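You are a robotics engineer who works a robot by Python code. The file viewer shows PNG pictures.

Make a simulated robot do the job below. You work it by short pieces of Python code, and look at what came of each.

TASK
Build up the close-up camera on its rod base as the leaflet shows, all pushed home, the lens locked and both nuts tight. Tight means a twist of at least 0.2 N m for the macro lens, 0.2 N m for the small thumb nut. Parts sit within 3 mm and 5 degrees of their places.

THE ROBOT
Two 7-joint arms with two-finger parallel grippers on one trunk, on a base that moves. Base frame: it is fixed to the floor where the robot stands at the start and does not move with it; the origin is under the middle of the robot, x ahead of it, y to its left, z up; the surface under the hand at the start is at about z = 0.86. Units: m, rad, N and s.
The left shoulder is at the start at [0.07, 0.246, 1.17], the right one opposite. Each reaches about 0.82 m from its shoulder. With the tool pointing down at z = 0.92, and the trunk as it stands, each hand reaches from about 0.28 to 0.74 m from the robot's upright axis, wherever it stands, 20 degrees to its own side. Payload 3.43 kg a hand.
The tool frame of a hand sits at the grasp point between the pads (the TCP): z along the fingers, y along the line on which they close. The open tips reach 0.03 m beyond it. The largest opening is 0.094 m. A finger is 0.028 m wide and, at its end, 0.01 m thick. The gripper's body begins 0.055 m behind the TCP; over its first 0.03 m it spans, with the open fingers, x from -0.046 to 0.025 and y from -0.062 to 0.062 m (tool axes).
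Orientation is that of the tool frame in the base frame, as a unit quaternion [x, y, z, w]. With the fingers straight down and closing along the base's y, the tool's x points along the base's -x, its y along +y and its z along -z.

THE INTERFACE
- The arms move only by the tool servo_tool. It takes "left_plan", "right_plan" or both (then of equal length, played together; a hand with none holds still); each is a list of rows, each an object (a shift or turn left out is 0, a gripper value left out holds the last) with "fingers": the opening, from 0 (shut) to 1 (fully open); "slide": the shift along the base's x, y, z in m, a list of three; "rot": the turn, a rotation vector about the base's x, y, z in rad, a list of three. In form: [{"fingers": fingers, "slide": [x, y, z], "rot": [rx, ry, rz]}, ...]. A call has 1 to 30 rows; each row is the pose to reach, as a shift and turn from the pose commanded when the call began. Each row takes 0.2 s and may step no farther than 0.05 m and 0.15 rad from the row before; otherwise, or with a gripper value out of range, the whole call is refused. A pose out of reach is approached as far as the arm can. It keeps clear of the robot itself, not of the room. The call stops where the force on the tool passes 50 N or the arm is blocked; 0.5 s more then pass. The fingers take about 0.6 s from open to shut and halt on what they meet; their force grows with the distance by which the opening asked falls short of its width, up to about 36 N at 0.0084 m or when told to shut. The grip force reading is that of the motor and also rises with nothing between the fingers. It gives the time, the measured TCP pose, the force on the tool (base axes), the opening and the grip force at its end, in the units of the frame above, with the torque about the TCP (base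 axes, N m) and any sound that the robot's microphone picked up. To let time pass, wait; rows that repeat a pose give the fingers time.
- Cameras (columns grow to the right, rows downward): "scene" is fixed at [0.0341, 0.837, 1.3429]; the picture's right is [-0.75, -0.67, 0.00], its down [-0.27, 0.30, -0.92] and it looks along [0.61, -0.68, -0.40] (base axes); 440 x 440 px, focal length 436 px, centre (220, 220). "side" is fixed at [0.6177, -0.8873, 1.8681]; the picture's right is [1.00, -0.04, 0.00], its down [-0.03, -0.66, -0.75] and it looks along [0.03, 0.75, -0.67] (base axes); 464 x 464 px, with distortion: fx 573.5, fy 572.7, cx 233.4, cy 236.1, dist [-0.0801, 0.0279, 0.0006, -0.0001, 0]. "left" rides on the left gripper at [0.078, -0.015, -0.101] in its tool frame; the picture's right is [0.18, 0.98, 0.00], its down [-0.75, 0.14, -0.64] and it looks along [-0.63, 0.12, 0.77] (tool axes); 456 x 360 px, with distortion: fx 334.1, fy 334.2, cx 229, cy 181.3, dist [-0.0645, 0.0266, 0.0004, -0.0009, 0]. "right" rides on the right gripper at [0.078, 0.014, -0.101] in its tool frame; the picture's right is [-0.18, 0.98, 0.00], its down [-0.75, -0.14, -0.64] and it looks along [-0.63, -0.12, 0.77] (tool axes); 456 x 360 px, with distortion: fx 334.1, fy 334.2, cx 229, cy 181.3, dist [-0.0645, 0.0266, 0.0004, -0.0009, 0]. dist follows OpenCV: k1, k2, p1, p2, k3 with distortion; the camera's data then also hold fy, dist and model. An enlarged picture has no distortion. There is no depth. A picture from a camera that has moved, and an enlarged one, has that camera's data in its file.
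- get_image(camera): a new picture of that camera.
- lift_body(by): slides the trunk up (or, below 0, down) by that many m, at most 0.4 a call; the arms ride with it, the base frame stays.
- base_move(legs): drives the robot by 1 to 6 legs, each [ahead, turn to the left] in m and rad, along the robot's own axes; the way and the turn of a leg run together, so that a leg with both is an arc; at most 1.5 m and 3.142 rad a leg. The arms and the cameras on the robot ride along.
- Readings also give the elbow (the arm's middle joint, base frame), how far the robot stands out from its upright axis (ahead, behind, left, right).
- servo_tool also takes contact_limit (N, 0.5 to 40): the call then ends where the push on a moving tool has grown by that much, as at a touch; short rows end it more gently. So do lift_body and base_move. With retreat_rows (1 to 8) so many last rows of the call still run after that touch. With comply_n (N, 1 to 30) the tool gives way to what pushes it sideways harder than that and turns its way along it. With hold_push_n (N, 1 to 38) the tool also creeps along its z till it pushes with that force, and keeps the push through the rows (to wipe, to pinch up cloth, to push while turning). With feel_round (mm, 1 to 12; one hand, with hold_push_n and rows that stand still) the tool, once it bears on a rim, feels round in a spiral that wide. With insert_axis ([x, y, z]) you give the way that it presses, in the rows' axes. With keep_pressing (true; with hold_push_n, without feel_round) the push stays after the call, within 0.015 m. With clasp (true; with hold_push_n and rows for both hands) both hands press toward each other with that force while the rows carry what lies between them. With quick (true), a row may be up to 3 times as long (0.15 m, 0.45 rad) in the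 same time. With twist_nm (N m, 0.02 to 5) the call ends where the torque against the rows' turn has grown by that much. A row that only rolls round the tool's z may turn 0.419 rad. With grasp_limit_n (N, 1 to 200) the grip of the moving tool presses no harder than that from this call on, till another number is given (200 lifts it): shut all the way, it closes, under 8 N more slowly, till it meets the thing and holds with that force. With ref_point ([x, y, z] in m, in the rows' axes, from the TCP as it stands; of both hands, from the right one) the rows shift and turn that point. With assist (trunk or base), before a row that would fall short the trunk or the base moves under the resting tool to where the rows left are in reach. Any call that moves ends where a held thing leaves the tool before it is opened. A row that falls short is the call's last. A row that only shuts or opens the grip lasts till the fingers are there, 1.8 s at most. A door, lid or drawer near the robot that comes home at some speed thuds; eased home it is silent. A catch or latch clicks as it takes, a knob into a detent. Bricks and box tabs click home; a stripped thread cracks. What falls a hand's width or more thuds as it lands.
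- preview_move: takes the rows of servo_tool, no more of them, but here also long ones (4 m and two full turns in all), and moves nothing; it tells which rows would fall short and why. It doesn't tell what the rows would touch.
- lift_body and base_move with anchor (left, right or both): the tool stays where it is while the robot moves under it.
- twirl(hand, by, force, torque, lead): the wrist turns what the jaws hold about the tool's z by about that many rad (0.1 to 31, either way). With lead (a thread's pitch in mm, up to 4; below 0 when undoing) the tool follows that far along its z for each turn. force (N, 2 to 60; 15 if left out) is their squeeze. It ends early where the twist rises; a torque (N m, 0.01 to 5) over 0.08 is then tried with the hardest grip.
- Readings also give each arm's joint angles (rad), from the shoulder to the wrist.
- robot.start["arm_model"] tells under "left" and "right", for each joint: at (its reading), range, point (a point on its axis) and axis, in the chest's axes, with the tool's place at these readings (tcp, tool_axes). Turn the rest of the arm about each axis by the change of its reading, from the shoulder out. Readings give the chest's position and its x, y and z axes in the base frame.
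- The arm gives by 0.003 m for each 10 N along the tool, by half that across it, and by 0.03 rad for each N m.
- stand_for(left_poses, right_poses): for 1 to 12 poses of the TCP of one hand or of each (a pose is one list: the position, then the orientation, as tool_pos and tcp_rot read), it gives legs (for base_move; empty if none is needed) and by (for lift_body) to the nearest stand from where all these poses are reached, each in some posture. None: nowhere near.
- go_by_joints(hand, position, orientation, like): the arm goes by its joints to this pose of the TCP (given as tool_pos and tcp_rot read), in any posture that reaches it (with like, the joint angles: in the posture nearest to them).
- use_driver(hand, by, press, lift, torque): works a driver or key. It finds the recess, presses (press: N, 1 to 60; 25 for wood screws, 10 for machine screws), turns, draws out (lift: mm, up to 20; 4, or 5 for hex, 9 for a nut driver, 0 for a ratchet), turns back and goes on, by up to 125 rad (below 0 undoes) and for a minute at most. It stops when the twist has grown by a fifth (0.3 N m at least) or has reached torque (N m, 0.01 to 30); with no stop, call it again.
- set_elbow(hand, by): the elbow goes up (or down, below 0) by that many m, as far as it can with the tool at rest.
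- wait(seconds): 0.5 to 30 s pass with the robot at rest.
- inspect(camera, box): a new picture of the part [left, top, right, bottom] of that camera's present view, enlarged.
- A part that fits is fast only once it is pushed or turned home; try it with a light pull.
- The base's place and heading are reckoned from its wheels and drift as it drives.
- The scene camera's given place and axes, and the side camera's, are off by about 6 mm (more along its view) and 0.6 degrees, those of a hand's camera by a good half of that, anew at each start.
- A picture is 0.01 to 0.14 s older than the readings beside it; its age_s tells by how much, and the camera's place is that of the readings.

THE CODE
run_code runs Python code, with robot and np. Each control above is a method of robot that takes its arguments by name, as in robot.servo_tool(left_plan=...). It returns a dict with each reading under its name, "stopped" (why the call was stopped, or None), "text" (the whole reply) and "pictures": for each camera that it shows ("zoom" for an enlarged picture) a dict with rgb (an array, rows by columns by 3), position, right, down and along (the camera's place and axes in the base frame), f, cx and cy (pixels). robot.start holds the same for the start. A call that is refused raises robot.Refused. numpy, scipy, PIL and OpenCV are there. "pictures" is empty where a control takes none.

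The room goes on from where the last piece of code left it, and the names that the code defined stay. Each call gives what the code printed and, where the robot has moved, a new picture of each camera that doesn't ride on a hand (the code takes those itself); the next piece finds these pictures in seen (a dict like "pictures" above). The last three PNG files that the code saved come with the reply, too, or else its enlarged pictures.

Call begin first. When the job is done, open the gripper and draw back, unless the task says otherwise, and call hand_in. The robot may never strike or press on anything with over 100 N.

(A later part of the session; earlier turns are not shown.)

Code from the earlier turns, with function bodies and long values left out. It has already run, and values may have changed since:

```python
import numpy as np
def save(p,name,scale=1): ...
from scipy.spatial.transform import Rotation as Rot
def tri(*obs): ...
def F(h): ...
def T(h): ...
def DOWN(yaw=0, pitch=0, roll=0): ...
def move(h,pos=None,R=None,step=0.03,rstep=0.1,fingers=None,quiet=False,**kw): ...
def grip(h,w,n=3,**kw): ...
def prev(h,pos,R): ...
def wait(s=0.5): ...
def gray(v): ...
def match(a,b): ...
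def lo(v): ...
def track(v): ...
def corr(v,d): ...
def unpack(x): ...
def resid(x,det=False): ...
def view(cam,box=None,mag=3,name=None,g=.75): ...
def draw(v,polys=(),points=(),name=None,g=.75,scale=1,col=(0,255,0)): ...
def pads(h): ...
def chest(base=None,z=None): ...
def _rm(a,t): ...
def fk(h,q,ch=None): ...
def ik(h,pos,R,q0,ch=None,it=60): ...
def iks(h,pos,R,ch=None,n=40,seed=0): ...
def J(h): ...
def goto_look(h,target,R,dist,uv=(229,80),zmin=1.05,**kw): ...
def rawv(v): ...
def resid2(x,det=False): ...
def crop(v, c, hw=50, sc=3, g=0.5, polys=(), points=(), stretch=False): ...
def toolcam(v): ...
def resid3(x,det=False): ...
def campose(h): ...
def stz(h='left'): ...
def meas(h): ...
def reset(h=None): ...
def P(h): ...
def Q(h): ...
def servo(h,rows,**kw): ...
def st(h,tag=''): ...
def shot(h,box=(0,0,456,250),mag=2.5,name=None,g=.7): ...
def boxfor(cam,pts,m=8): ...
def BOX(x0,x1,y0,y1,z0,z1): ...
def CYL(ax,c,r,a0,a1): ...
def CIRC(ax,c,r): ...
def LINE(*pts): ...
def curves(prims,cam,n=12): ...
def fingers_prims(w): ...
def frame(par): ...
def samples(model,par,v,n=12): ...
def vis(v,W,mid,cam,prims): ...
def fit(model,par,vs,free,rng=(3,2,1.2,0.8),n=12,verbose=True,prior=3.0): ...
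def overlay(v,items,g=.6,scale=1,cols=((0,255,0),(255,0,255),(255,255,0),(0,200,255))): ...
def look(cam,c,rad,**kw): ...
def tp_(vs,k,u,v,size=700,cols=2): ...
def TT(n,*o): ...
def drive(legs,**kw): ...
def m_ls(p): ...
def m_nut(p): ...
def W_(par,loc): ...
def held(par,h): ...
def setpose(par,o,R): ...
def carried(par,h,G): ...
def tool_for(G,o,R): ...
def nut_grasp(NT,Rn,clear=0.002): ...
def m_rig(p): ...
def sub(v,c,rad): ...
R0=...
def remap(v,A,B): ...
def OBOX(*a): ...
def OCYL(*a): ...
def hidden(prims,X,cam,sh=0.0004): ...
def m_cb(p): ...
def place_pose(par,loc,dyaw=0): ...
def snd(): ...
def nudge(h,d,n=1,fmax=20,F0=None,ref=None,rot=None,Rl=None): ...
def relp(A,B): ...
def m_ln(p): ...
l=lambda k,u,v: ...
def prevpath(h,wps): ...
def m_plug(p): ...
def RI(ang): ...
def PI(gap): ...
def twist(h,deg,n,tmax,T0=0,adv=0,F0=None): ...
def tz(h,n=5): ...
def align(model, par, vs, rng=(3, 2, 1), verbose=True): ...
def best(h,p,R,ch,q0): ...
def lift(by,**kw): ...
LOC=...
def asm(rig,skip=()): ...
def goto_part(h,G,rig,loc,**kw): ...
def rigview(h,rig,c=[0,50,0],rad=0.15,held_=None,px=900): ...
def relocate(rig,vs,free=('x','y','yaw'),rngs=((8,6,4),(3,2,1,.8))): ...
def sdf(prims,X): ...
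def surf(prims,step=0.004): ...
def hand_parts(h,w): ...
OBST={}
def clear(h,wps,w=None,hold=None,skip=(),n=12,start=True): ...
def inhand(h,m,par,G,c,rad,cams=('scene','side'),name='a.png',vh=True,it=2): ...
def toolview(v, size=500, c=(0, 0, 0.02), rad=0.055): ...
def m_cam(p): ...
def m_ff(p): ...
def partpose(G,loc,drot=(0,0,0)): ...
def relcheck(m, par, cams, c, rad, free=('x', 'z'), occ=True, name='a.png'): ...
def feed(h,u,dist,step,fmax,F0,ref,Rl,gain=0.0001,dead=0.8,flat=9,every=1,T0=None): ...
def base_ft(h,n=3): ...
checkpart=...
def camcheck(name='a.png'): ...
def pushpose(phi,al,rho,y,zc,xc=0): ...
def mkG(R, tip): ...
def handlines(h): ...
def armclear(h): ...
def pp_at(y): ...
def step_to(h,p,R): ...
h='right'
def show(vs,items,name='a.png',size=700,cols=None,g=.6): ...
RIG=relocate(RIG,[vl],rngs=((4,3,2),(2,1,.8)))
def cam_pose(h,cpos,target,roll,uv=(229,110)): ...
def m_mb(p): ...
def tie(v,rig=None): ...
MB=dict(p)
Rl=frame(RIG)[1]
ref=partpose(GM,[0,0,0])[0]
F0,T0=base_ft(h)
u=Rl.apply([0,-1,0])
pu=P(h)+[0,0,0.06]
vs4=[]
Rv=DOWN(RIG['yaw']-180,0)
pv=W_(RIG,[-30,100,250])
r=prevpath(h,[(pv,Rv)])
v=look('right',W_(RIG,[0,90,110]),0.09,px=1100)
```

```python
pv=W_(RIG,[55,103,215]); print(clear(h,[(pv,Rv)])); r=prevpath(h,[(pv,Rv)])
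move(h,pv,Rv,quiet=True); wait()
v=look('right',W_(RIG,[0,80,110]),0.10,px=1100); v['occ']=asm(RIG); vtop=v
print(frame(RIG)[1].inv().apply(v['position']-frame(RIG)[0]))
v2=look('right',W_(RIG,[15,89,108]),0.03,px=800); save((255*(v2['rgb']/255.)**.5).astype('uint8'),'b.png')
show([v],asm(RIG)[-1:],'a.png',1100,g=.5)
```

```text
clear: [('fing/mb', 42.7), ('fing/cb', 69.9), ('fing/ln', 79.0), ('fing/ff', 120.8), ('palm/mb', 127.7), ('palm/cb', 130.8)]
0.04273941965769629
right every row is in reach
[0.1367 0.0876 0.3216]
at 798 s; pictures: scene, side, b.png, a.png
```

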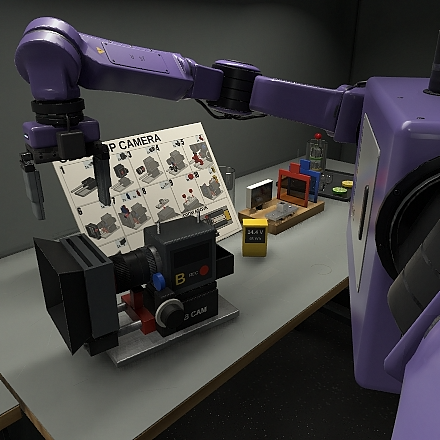

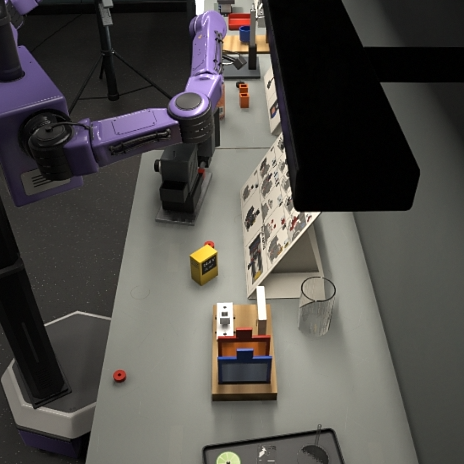

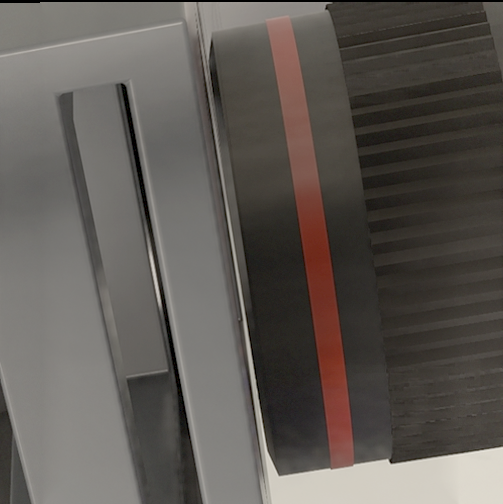

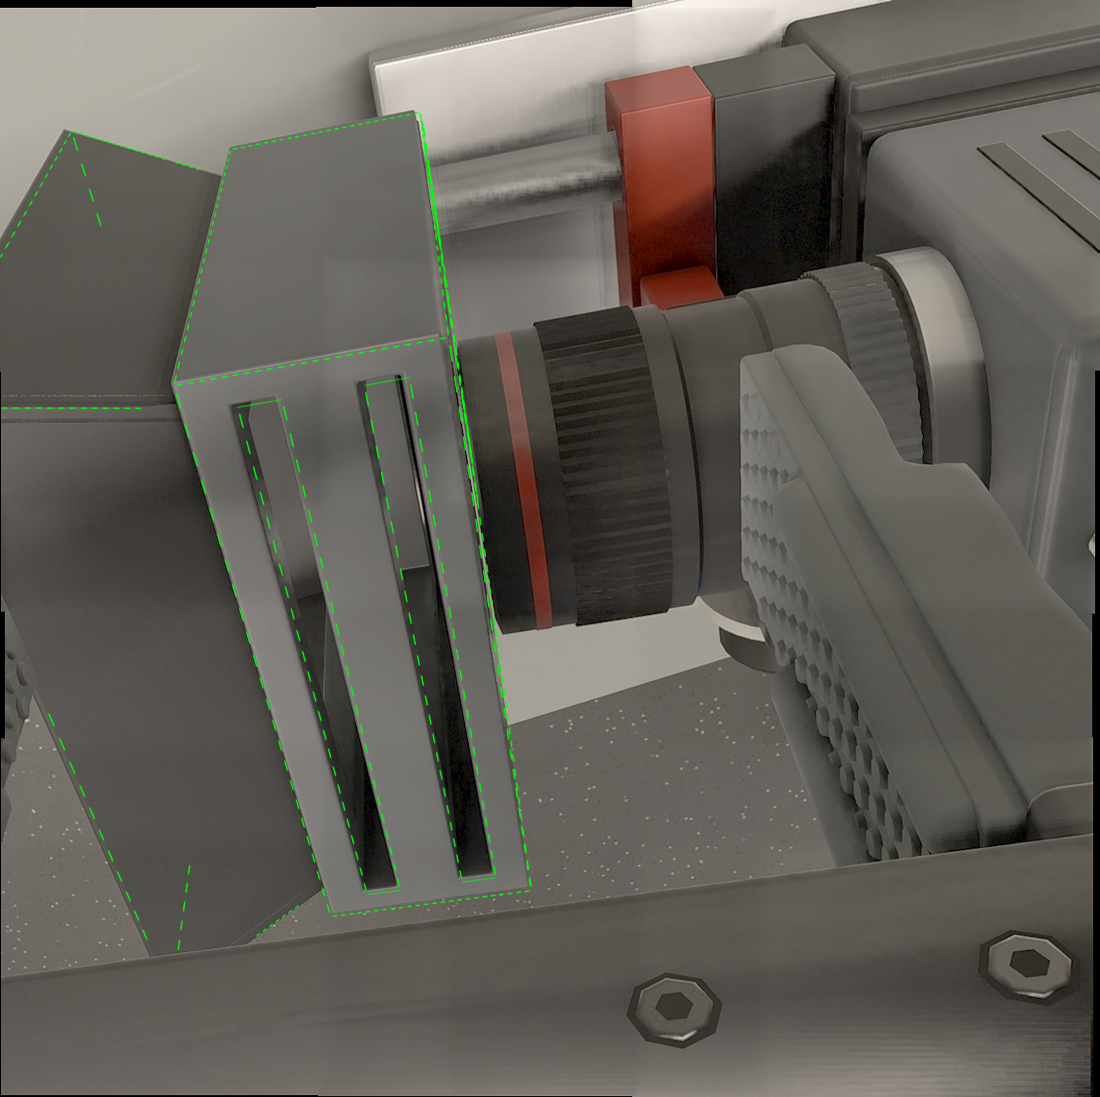

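```python
Rf=DOWN(-180,0)
wps=[(np.array([0.61,0.50,1.17]),Rv),(np.array([0.61,0.1,1.17]),Rf),(np.array([0.70,-0.13,1.12]),Rf)]
r=prevpath(h,wps); c=clear(h,wps)
if 'every row' in r['text'] and c>0.02:
    for p,R in wps: move(h,p,R,step=0.04,quiet=True)
    wait(); vA=look('right',[0.68,-0.14,0.93],0.17,px=1200); save((255*(vA['rgb']/255.)**.7).astype('uint8'),'a.png'); print(J(h))
```

```text
right every row is in reach
clear: [('fing/mb', 42.7), ('fing/cb', 70.2), ('fing/ln', 79.1), ('fing/ff', 127.6), ('palm/mb', 127.7), ('palm/cb', 131.1)]
[ 1.738  1.906  1.737  1.532  0.567  2.426 -0.81 ]
at 805 s; pictures: scene, side, a.png
```

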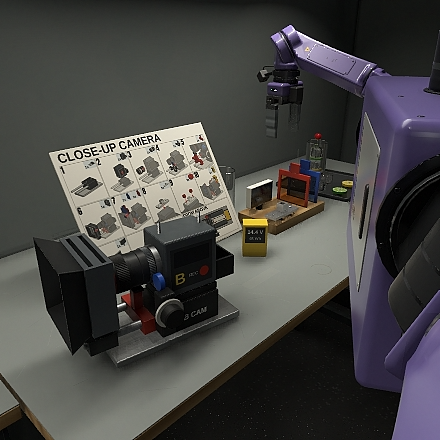

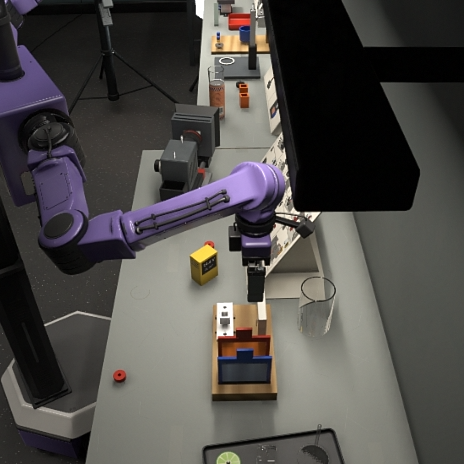

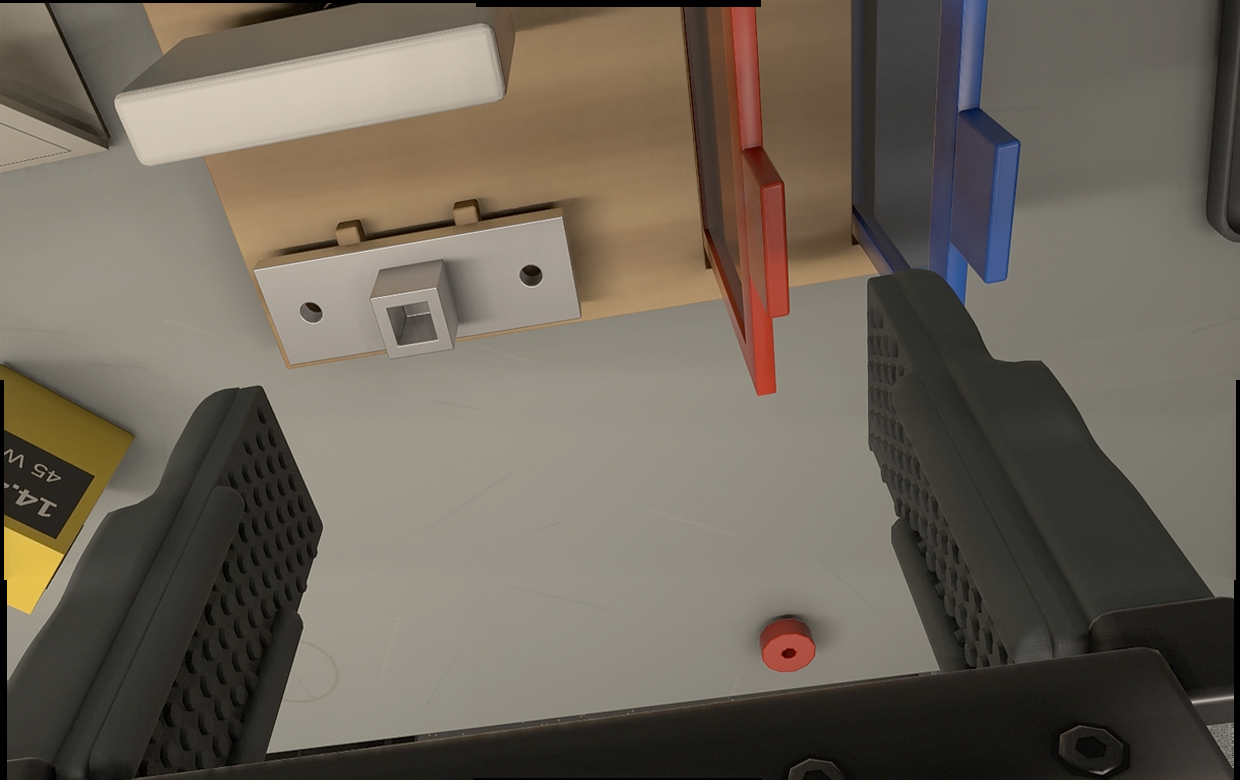

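```python
poses=[(np.array([0.76,-0.16,1.10]),DOWN(-180,0)),(np.array([0.70,-0.28,1.10]),DOWN(-255,0)),(np.array([0.66,-0.10,1.12]),DOWN(-110,0))]
r=prevpath(h,poses)
for p,R in poses: print(best(h,p,R,None,J(h)))
```

```text
right every row is in reach
(True, 0.59, array([ 1.76,  1.69,  1.65,  1.14,  0.62,  2.27, -0.87]), array([ 0.44, -0.11,  1.22]))
(True, 0.52, array([1.93, 1.77, 1.64, 0.9 , 0.37, 2.35, 0.02]), array([ 0.42, -0.12,  1.21]))
(True, 0.53, array([ 1.57,  2.04,  1.83,  1.75,  0.77,  2.31, -1.84]), array([ 0.34, -0.14,  1.22]))
at 805 s; pictures: scene, side
```

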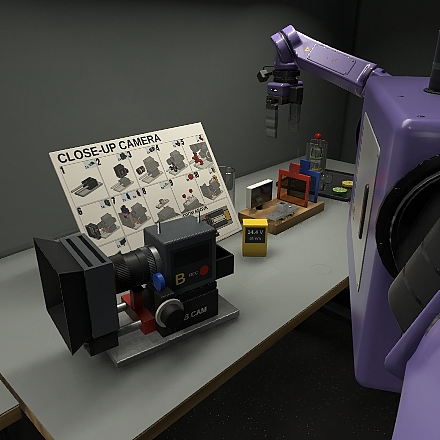

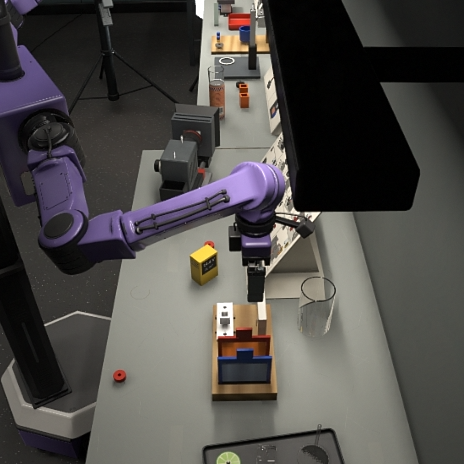

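```python
VT=[vA]
poses=[(np.array([0.76,-0.16,1.10]),DOWN(-180,0)),(np.array([0.69,-0.27,1.10]),DOWN(-255,0)),(np.array([0.69,-0.15,1.12]),DOWN(-180,0)),(np.array([0.68,-0.06,1.12]),DOWN(-105,0))]
for i,(p,R) in enumerate(poses):
    move(h,p,R,quiet=True)
    if i==2: continue
    wait(); VT.append(look('right',[0.68,-0.14,0.94],0.15,px=1000))
show(VT[1:]+[remap(look('side',[0.68,-0.14,0.94],0.15,px=900),R0,RIG)],[],'a.png',900,g=.65)
```

```text
at 819 s; pictures: scene, side, a.png
```

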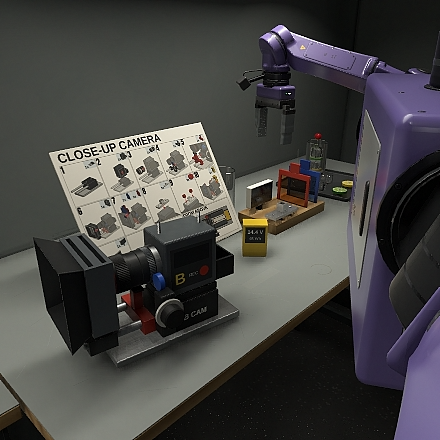

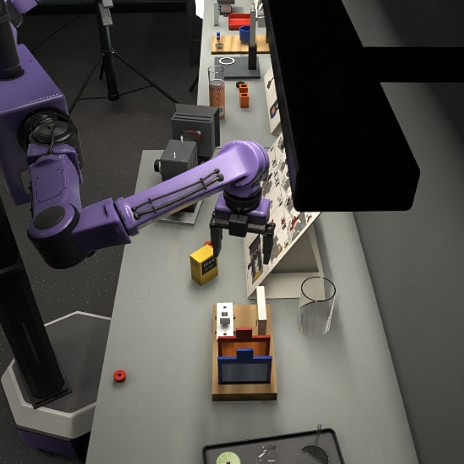

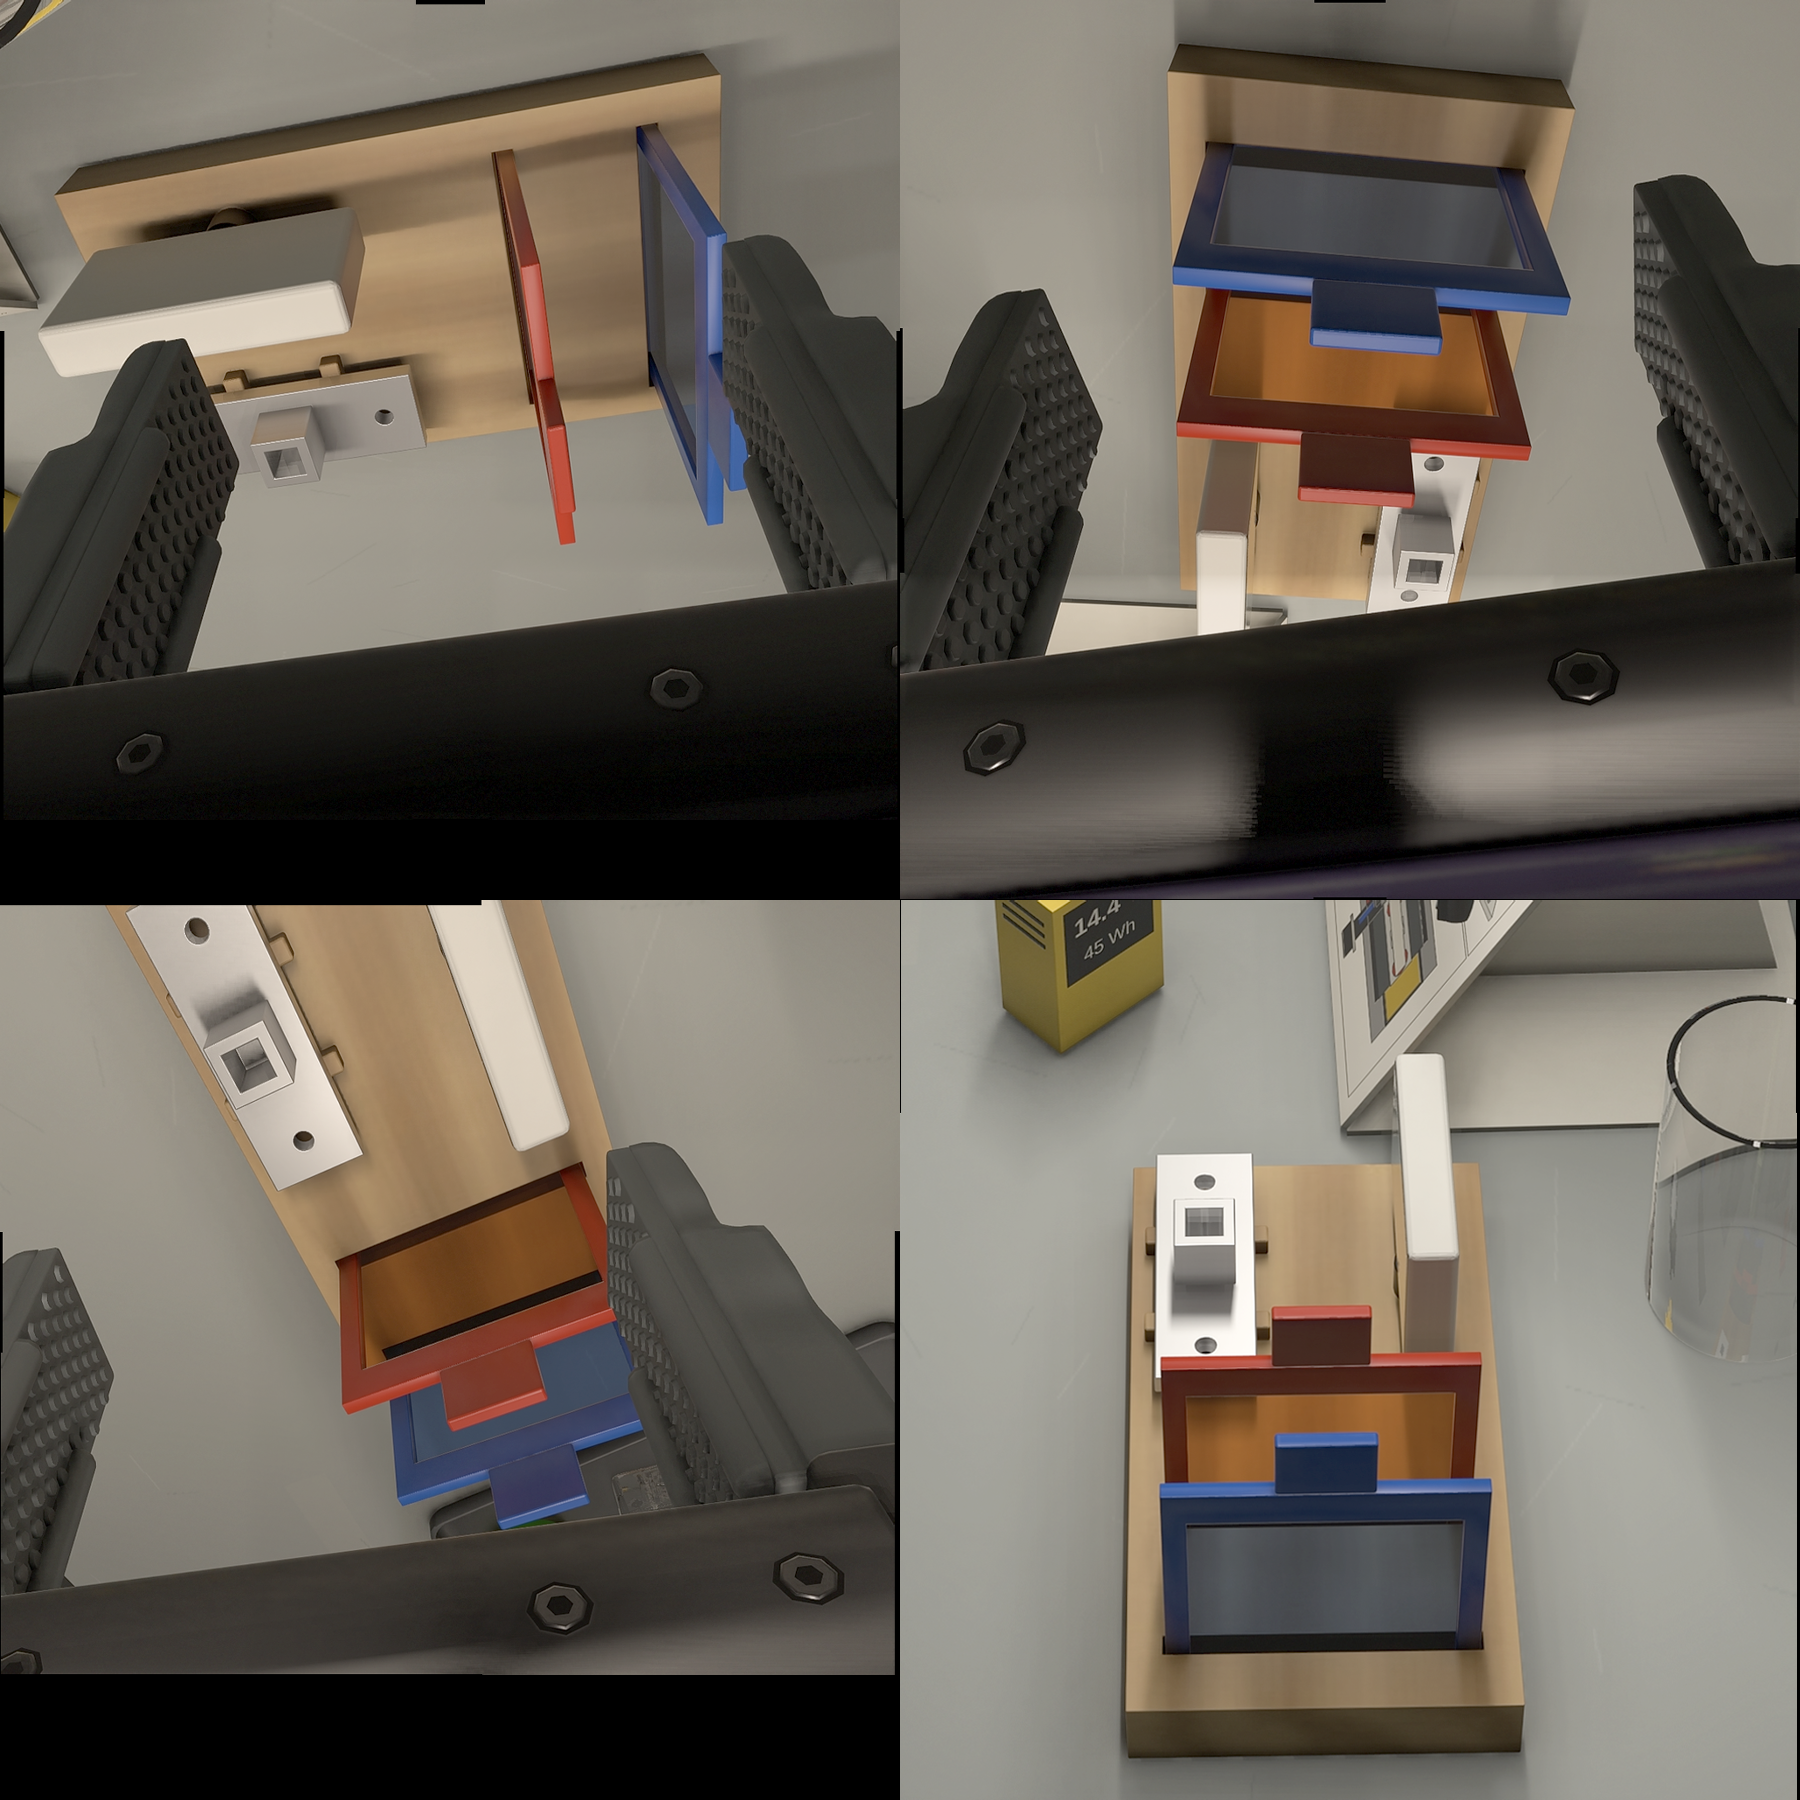

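```python
def mp_(v,u,w,size=900): s=max(v['rgb'].shape[:2])/size; return (v,u*s,w*s)
A1,A2,A3=VT[1:4]
pts={'r+':[mp_(A1,529,265),mp_(A2,277,430)],'r-':[mp_(A1,568,543),mp_(A2,629,453),mp_(A3,345,508)],'rt+':[mp_(A1,556,427),mp_(A2,399,492),mp_(A3,545,495)],'rt-':[mp_(A1,568,511),mp_(A2,513,498),mp_(A3,450,525)],
 'b+':[mp_(A1,714,236),mp_(A2,274,276)],'b-':[mp_(A1,715,522),mp_(A2,669,306),mp_(A3,400,601)],'bt+':[mp_(A2,411,338),mp_(A3,588,598)],'bt-':[mp_(A2,541,345),mp_(A3,500,624)],
 'hole-y':[mp_(A1,384,416),mp_(A2,534,463),mp_(A3,304,240)],'hole+y':[(vA,311,312),mp_(A2,509,596),mp_(A3,197,31)],'sock':[mp_(A1,286,463),mp_(A2,524,571),mp_(A3,249,165)],
 'm -y+x':[mp_(A1,341,282),mp_(A2,298,532),mp_(A3,569,232)],'m -y-x':[mp_(A1,350,331),mp_(A2,347,534),mp_(A3,517,250)],'m +y+x':[mp_(A1,40,334),(vA,115,97)],
 'tray++':[mp_(A1,720,75),mp_(A2,268,71)],'slot':[mp_(A1,647,126),mp_(A2,306,143)]}
for k,o in pts.items(): print(k,tri(*o))
```

```text
r+ (array([ 0.732 , -0.173 ,  0.9764]), [np.float64(0.19), np.float64(0.19)])
r- (array([ 0.628 , -0.1711,  0.9755]), [np.float64(0.44), np.float64(0.7), np.float64(0.57)])
rt+ (array([ 0.6954, -0.1737,  1.0016]), [np.float64(0.11), np.float64(0.64), np.float64(0.65)])
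rt- (array([ 0.6641, -0.1732,  1.0008]), [np.float64(0.24), np.float64(0.67), np.float64(0.58)])
b+ (array([ 0.7308, -0.2226,  0.9758]), [np.float64(0.38), np.float64(0.38)])
b- (array([ 0.6271, -0.2213,  0.9753]), [np.float64(0.38), np.float64(0.39), np.float64(0.61)])
bt+ (array([ 0.6946, -0.2231,  1.0018]), [np.float64(0.48), np.float64(0.48)])
bt- (array([ 0.6631, -0.2228,  1.001 ]), [np.float64(0.48), np.float64(0.48)])
hole-y (array([ 0.6431, -0.1053,  0.9017]), [np.float64(0.3), np.float64(0.7), np.float64(0.44)])
hole+y (array([ 0.6444, -0.0294,  0.9023]), [np.float64(0.52), np.float64(0.92), np.float64(0.49)])
sock (array([ 0.6437, -0.0673,  0.924 ]), [np.float64(0.61), np.float64(0.84), np.float64(0.5)])
m -y+x (array([ 0.7287, -0.1168,  0.9589]), [np.float64(0.72), np.float64(0.88), np.float64(0.82)])
m -y-x (array([ 0.7124, -0.1155,  0.9581]), [np.float64(0.39), np.float64(0.59), np.float64(0.34)])
m +y+x (array([ 0.7307, -0.0241,  0.9618]), [np.float64(0.13), np.float64(0.13)])
tray++ (array([ 0.7435, -0.2438,  0.8859]), [np.float64(0.49), np.float64(0.49)])
slot (array([ 0.7317, -0.22  ,  0.8837]), [np.float64(1.46), np.float64(1.46)])
at 819 s; pictures: none, as the robot has not moved
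```

```python
def m_fl(p):
    w,t,L=p['w'],p['t'],p['L']; wi=p['wi']
    return [BOX(-w,w,-t,t,-L,0),BOX(-p['tw'],p['tw'],-p['tt'],p['tt'],0,p['th'])]+[LINE([-wi,s*t,-L+8],[-wi,s*t,-p['zi']],[wi,s*t,-p['zi']],[wi,s*t,-L+8]) for s in(-1,1)]
def m_tray(p): return [BOX(-p['w'],p['w'],0,p['l'],0,p['h'])]
def m_pl(p): return [BOX(-p['w'],p['w'],-p['l'],p['l'],0,p['t']),BOX(-p['c'],p['c'],-p['c'],p['c'],p['t'],p['h']),CIRC(2,[0,p['s'],p['t']],p['r']),CIRC(2,[0,-p['s'],p['t']],p['r']),
    LINE(*[[a*p['q'],b*p['q'],p['h']] for a,b in[(-1,-1),(1,-1),(1,1),(-1,1),(-1,-1)]])]
def m_mo(p): return [BOX(-p['t'],p['t'],-p['l'],p['l'],-p['h'],0)]
TR=dict(x=680.,y=-243.,z=860.,yaw=-0.8,w=63.,l=230.,h=25.5)
FR=dict(x=680.,y=-172.,z=976.,yaw=-1.,rx=2.,ry=0.,w=52.,t=2.5,L=110.,tw=16.,tt=2.5,th=25.,wi=44.,zi=12.)
FB=dict(FR,x=679.,y=-222.,rx=1.5)
PL=dict(x=643.7,y=-67.3,z=896.,yaw=-0.9,w=17.,l=52.,t=6.,c=11.,h=28.,s=38.,r=3.5,q=7.)
MO=dict(x=721.5,y=-70.,z=960.,yaw=-1.,t=8.5,l=47.,h=60.)
for it in range(2):
    def occs(k): 
        for v in VT: v['occ']=[t for n,t in dict(tr=(m_tray,TR),fr=(m_fl,FR),fb=(m_fl,FB),pl=(m_pl,PL),mo=(m_mo,MO)).items() if n!=k]
    rg=(3,2,1) if it==0 else (1.5,1,.7)
    occs('tr'); TR=fit(m_tray,TR,VT,['x','y','yaw','w','l','h'],rng=(5,3,2,1) if it==0 else rg,verbose=it==1)
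    occs('fr'); FR=fit(m_fl,FR,VT,['x','y','z','yaw','rx','ry','w','t','tw','tt','th','wi','zi'],rng=rg,verbose=it==1)
    occs('fb'); FB=fit(m_fl,FB,VT,['x','y','z','yaw','rx','ry','w','t','tw','tt','th','wi','zi'],rng=rg,verbose=it==1)
    occs('pl'); PL=fit(m_pl,PL,VT,['x','y','z','yaw','w','l','t','c','h','s','r','q'],rng=rg,verbose=it==1)
    occs('mo'); MO=fit(m_mo,MO,VT,['x','y','z','yaw','t','l','h'],rng=rg,verbose=it==1)
items=[(m_fl,FR),(m_fl,FB),(m_pl,PL),(m_mo,MO),(m_tray,TR)]
for v in VT: v['occ']=items
show(VT,items,'a.png',950,g=.65)
```

```text
{'x': 679.28, 'y': -243.36, 'yaw': -0.99, 'w': 64.45, 'l': 234.15, 'h': 27.98} [(18, 0.45), (58, 0.31), (75, 0.06), (15, 0.96)]
{'x': 679.86, 'y': -172.2, 'z': 976.12, 'yaw': -0.9, 'rx': 2.34, 'ry': -0.07, 'w': 52.3, 't': 2.67, 'tw': 15.48, 'tt': 2.62, 'th': 25.83, 'wi': 43.45, 'zi': 14.84} [(169, 0.09), (218, 0.12), (207, 0.15), (183, 0.15)]
{'x': 679.13, 'y': -222.14, 'z': 976.29, 'yaw': -0.93, 'rx': 2.49, 'ry': -0.36, 'w': 51.93, 't': 2.59, 'tw': 15.55, 'tt': 2.46, 'th': 25.72, 'wi': 43.89, 'zi': 14.65} [(135, 0.12), (153, 0.09), (209, 0.11), (157, 0.17)]
{'x': 643.21, 'y': -67.35, 'z': 894.07, 'yaw': -1.02, 'w': 17.61, 'l': 51.66, 't': 8.08, 'c': 10.62, 'h': 29.94, 's': 38.03, 'r': 3.68, 'q': 6.68} [(337, 0.07), (263, 0.06), (237, 0.15), (299, 0.07)]
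{'x': 721.38, 'y': -69.04, 'z': 959.4, 'yaw': -0.18, 't': 8.66, 'l': 47.09, 'h': 57.31} [(78, 0.16), (90, 0.13), (58, 0.15), (37, 0.38)]
at 819 s; pictures: a.png
```

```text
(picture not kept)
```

```python
for p in (FR,FB): p.update(w=52.05,t=2.55,tt=2.55,tw=15.5,th=25.8,wi=43.7,zi=14.7,L=112.)
OBST.update(fr=(m_fl,FR),fb=(m_fl,FB),pl=(m_pl,PL),mo=(m_mo,MO),tr=(m_tray,TR))
GF=mkG(DOWN(180,0),[0,0,8])
pg,Rg=tool_for(GF,*frame(FB)); up=frame(FB)[1].apply([0,0,1]); print(pg,Rg.apply([0,0,1]))
wps=[(np.array([0.68,-0.16,1.12]),DOWN(-160,0)),(pg+up*0.06,Rg),(pg+up*0.028,Rg)]
clear(h,wps); r=prevpath(h,wps)
move(h,*wps[0],quiet=True,fingers=0.3); move(h,*wps[1],quiet=True); move(h,*wps[2],step=0.01,quiet=True); wait(); st(h)
v=look(h,W_(FB,[0,0,0]),0.07,px=900); v2=remap(look('side',W_(FB,[0,0,10]),0.08,px=900),R0,RIG)
f1=fit(m_fl,FB,[v],['x','y'],rng=(2,1,.7),prior=1.); print(relp(FB,f1))
show([v,v2],[(m_fl,FB)],'a.png',900)
```

```text
[ 0.6789 -0.2238  1.0143] [ 0.0069  0.0434 -0.999 ]
clear: [('fing/fr', 12.5), ('fing/fb', 43.0), ('fing/mo', 79.3), ('palm/fb', 95.2), ('palm/fr', 97.5), ('fing/pl', 123.1)]
right every row is in reach
 right p [ 0.6787 -0.2249  1.0424] z [ 0.007  0.042 -0.999] y [-0.014 -0.999 -0.042] F [-0.4  -0.16 -0.36] T [ 0.01 -0.02  0.02] op 0.0281 g 0.0 elb [ 0.36 -0.14  1.18] stop None
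{'x': 678.38, 'y': -221.6} [(187, 0.08)]
(array([-0.76,  0.53, -0.02]), array([0., 0., 0.]))
at 825 s; pictures: scene, side, a.png
```

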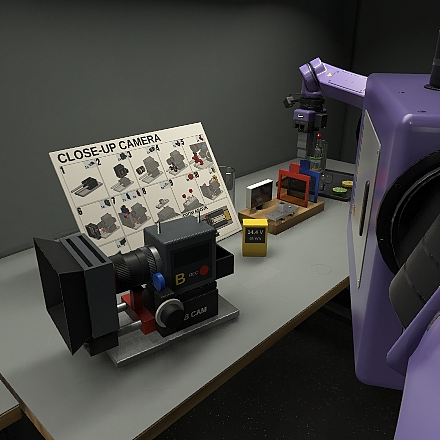

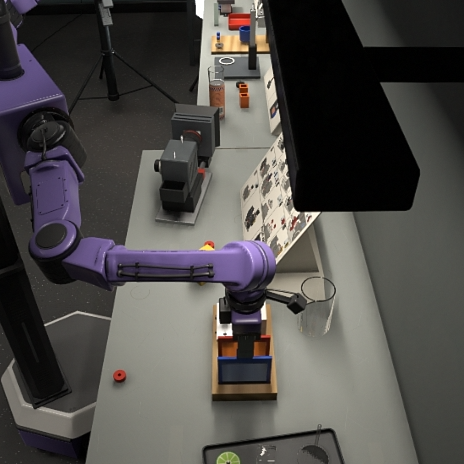

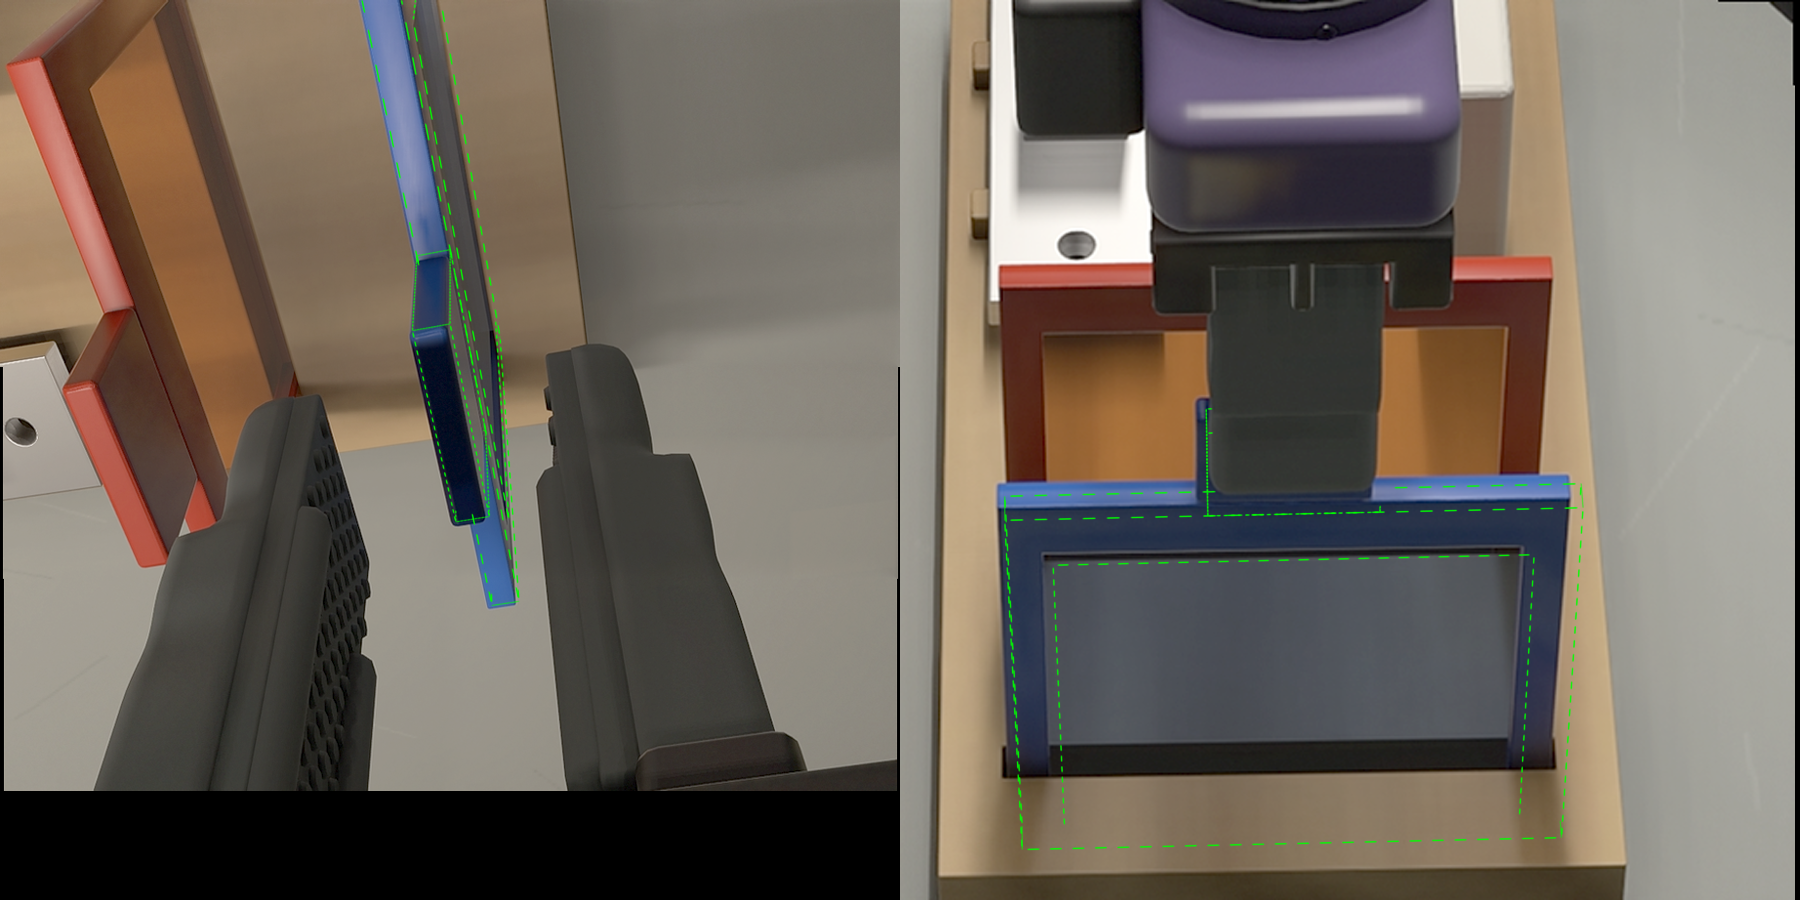

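```python
FB.update(x=f1['x'],y=f1['y']+0.3)
pg,Rg=tool_for(GF,*frame(FB))
move(h,pg+up*0.02,Rg,quiet=True,fingers=0.17); move(h,pg,Rg,step=0.005,quiet=True,contact_limit=4); F0,T0=base_ft(h,2)
grip(h,0.009,3); grip(h,0.0,5,grasp_limit_n=200); wait(); st(h)
print(F(h)-F0,T(h)-T0)
```

```text
grip right p [ 0.6782 -0.2232  1.0143] z [ 0.008  0.044 -0.999] y [-0.017 -0.999 -0.044] F [-0.09  0.15  0.02] T [ 0.01 -0.02  0.  ] op 0.0098 g 0.0 elb [ 0.35 -0.14  1.18] stop None
grip right p [ 0.6782 -0.2232  1.0143] z [ 0.008  0.044 -0.999] y [-0.017 -0.999 -0.044] F [ 0.06 -0.37 -0.09] T [-0.07 -0.04  0.01] op 0.0045 g 36.1 elb [ 0.35 -0.14  1.18] stop None
 right p [ 0.6782 -0.2232  1.0143] z [ 0.008  0.044 -0.999] y [-0.017 -0.999 -0.044] F [ 0.04 -0.46  0.41] T [-0.07 -0.04  0.01] op 0.0045 g 36.3 elb [ 0.35 -0.14  1.18] stop None
[-0.19  -0.23   0.655] [-0.08  -0.015  0.   ]
at 832 s; pictures: scene, side
```

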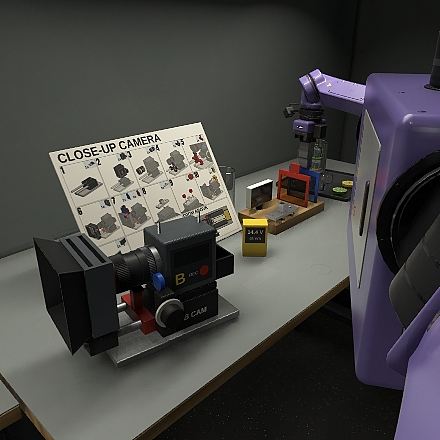

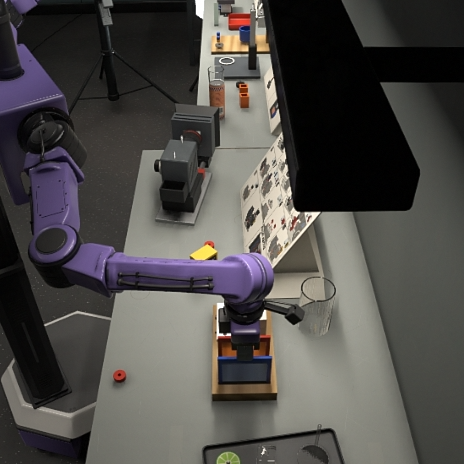

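```python
res=feed(h,up,0.030,0.005,4,F0,pg,frame(FB)[1],flat=4,T0=T0,every=2)
if res=='done':
    del OBST['fb']
    move(h,P(h)+up*0.05,step=0.015,quiet=True); move(h,P(h)+[0,-0.02,0.05],DOWN(-181,0),quiet=True); wait(); st(h)
    pf=carried(FB,h,GF)
    v=look(h,W_(pf,[0,0,-40]),0.10,px=900); v2=remap(look('side',W_(pf,[0,0,-45]),0.09,px=900),R0,RIG); v3=remap(look('scene',W_(pf,[0,0,-45]),0.09,px=900),R0,RIG)
    show([v,v2,v3],[(m_fl,pf)],'a.png',900)
```

```text
cmd [ 0.1 -0.3  5. ] meas [ 0.8 -0.3  4.4] F [-0.3  0.2 -0.5] T [-0.06  0.03  0.01] 
cmd [ 0.1 -0.3 15. ] meas [ 0.3 -0.1 15.3] F [-0.2  0.1 -0.4] T [-0.02 -0.    0.03] 
cmd [ 0.1 -0.3 25. ] meas [ 0.5 -0.9 26.1] F [-0.8  0.2 -0.5] T [0.01 0.04 0.01] 
cmd [ 0.1 -0.3 30. ] meas [ 0.5 -0.  30.2] F [-0.3 -0.2 -0.7] T [-0.02  0.03  0.01] 
 right p [ 0.6779 -0.2468  1.1449] z [ 0.     0.002 -1.   ] y [-0.015 -1.    -0.002] F [ 0.43  0.26 -1.03] T [ 0.02  0.03 -0.01] op 0.0045 g 35.6 elb [ 0.38 -0.13  1.23] stop None
at 840 s; pictures: scene, side, a.png
```

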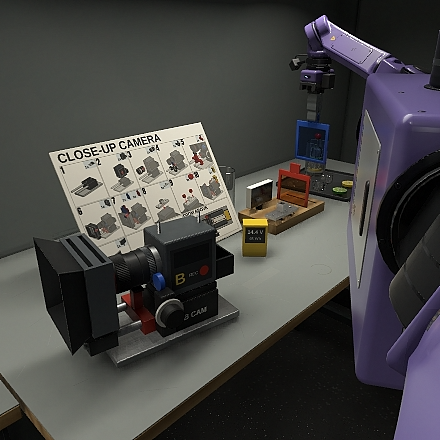

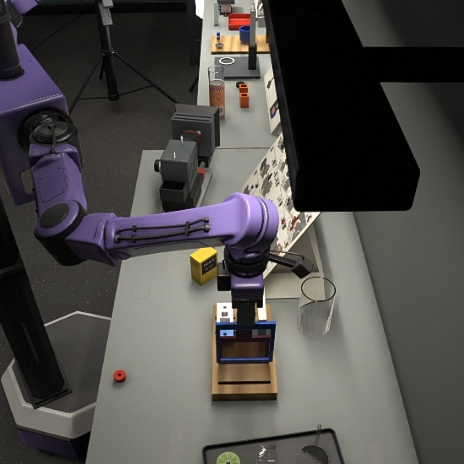

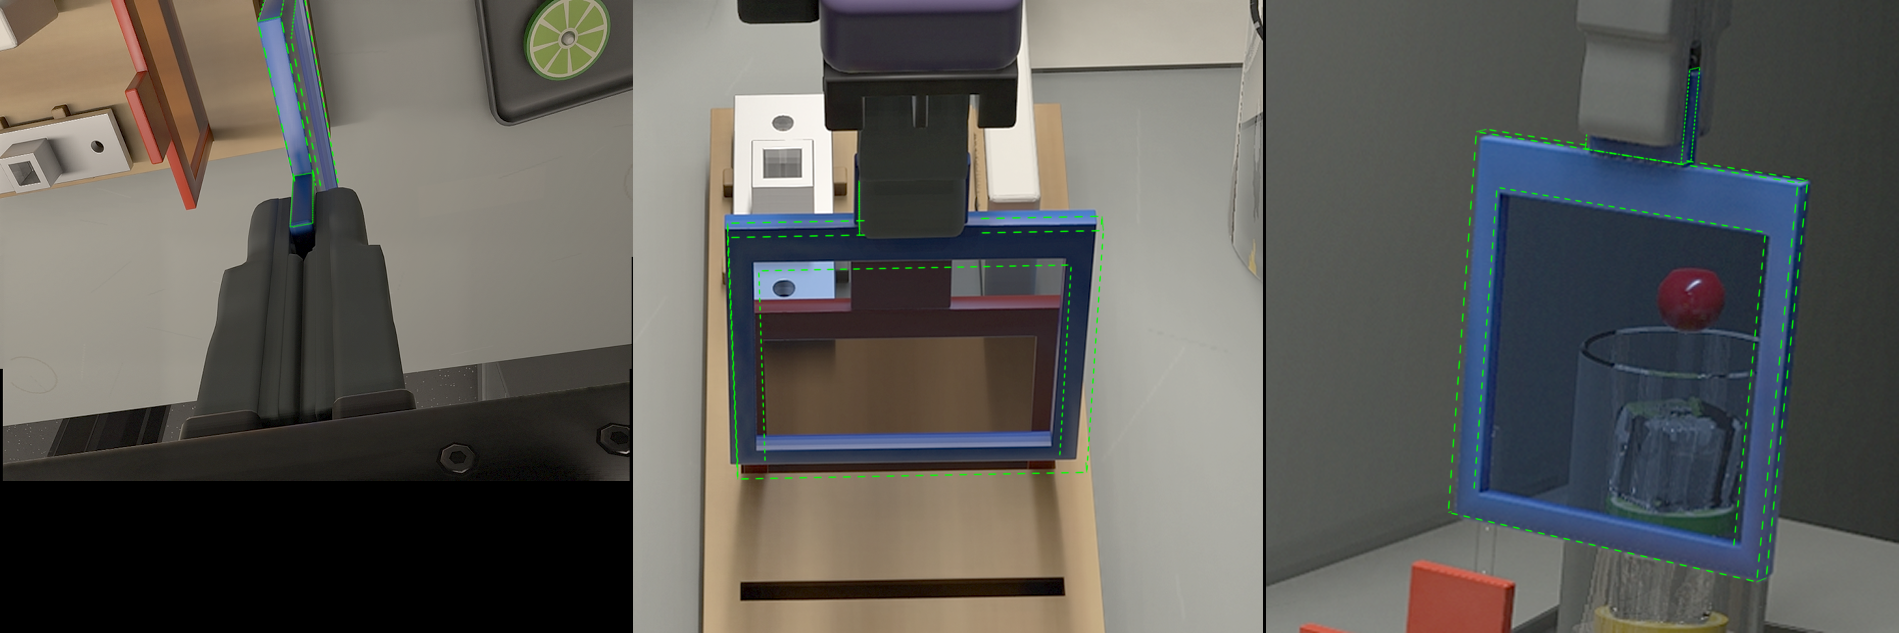

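```python
def m_fl(p):
    w,t,L=p['w'],p['t'],p['L']; wi=p['wi']; zb=-L+p.get('zb',8)
    return [BOX(-w,w,-t,t,-L,0),BOX(-p['tw'],p['tw'],-p['tt'],p['tt'],0,p['th'])]+[LINE([-wi,s*t,zb],[-wi,s*t,-p['zi']],[wi,s*t,-p['zi']],[wi,s*t,zb],[-wi,s*t,zb]) for s in(-1,1)]
pf.update(L=110.,zb=8.); p=pf
for k in range(2):
    VA=align(m_fl,p,[v2,v3],rng=(4,3,2,1))
    p=fit(m_fl,p,VA+[v],['x','y','z','yaw','rx','ry','L','zb'],rng=(2,1.5,1,.7),prior=2)
print(relp(pf,p)); show([v]+VA,[(m_fl,p)],'a.png',900)
for q in(FB,FR): q.update(L=p['L'],zb=p['zb'])
OBST['fr']=(m_fl,FR); GFb=held(p,h)
def slotpose(G,key,dz,dx=0,dy=0,drot=(0,0,0)):
    m,pp,t,r=LOC['mb']; mb=setpose(pp,W_(RIG,t),frame(RIG)[1]*r)
    o,R=place_pose(mb,[dx,pp[key]+dy,pp['zc']+pp['hh']+dz]); R=R*Rot.from_rotvec(np.radians(drot))
    return tool_for(G,o+R.apply([0,0,FB['L']*1e-3]),R)   # dz = height of the filter's lower edge over the box top
ps,Rs=slotpose(GFb,'s2',25)
wps=[(np.array([0.64,-0.15,1.20]),DOWN(-185,0)),(np.array([0.62,0.2,1.24]),Rs),(np.array([ps[0]+0.01,ps[1]-0.05,1.24]),Rs),(ps+[0,0,0.008],Rs),(ps,Rs)]
print(ps); r=prevpath(h,wps); c=clear(h,wps,hold=(m_fl,FB,GFb),n=25)
```

```text
view off [-1.57  4.86 -2.62]; view off [-1.23 -0.4  -0.93]; 
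{'x': 678.35, 'y': -246.65, 'z': 1106.84, 'yaw': -0.9, 'rx': -0.16, 'ry': 0.42, 'L': 111.34, 'zb': 9.55} [(189, 0.09), (203, 0.11), (98, 0.11)]
view off [-1.59  5.62 -3.62]; view off [-1.17 -0.41 -0.94]; 
{'x': 678.35, 'y': -246.66, 'z': 1106.85, 'yaw': -0.89, 'rx': -0.17, 'ry': 0.44, 'L': 111.38, 'zb': 9.54} [(189, 0.08), (204, 0.12), (98, 0.11)]
(array([ 0.38,  0.08, -0.02]), array([-0.27,  0.46, -0.01]))
[0.5689 0.5618 1.2244]
right right hand would fall short: row 2, 3 (row 2: joint 3, 6 at its end (1 is at the shoulder); short by 0.099 m and 0.035 rad; another posture of the arm reaches the last pose; with assist the robot looks for a place from which the rows are in reach)
clear: [('held/mb', 25.0), ('held/fr', 28.9), ('held/cb', 29.1), ('held/ln', 58.3), ('held/ff', 93.5), ('held/mo', 97.1)]
at 840 s; pictures: scene, side, a.png
```

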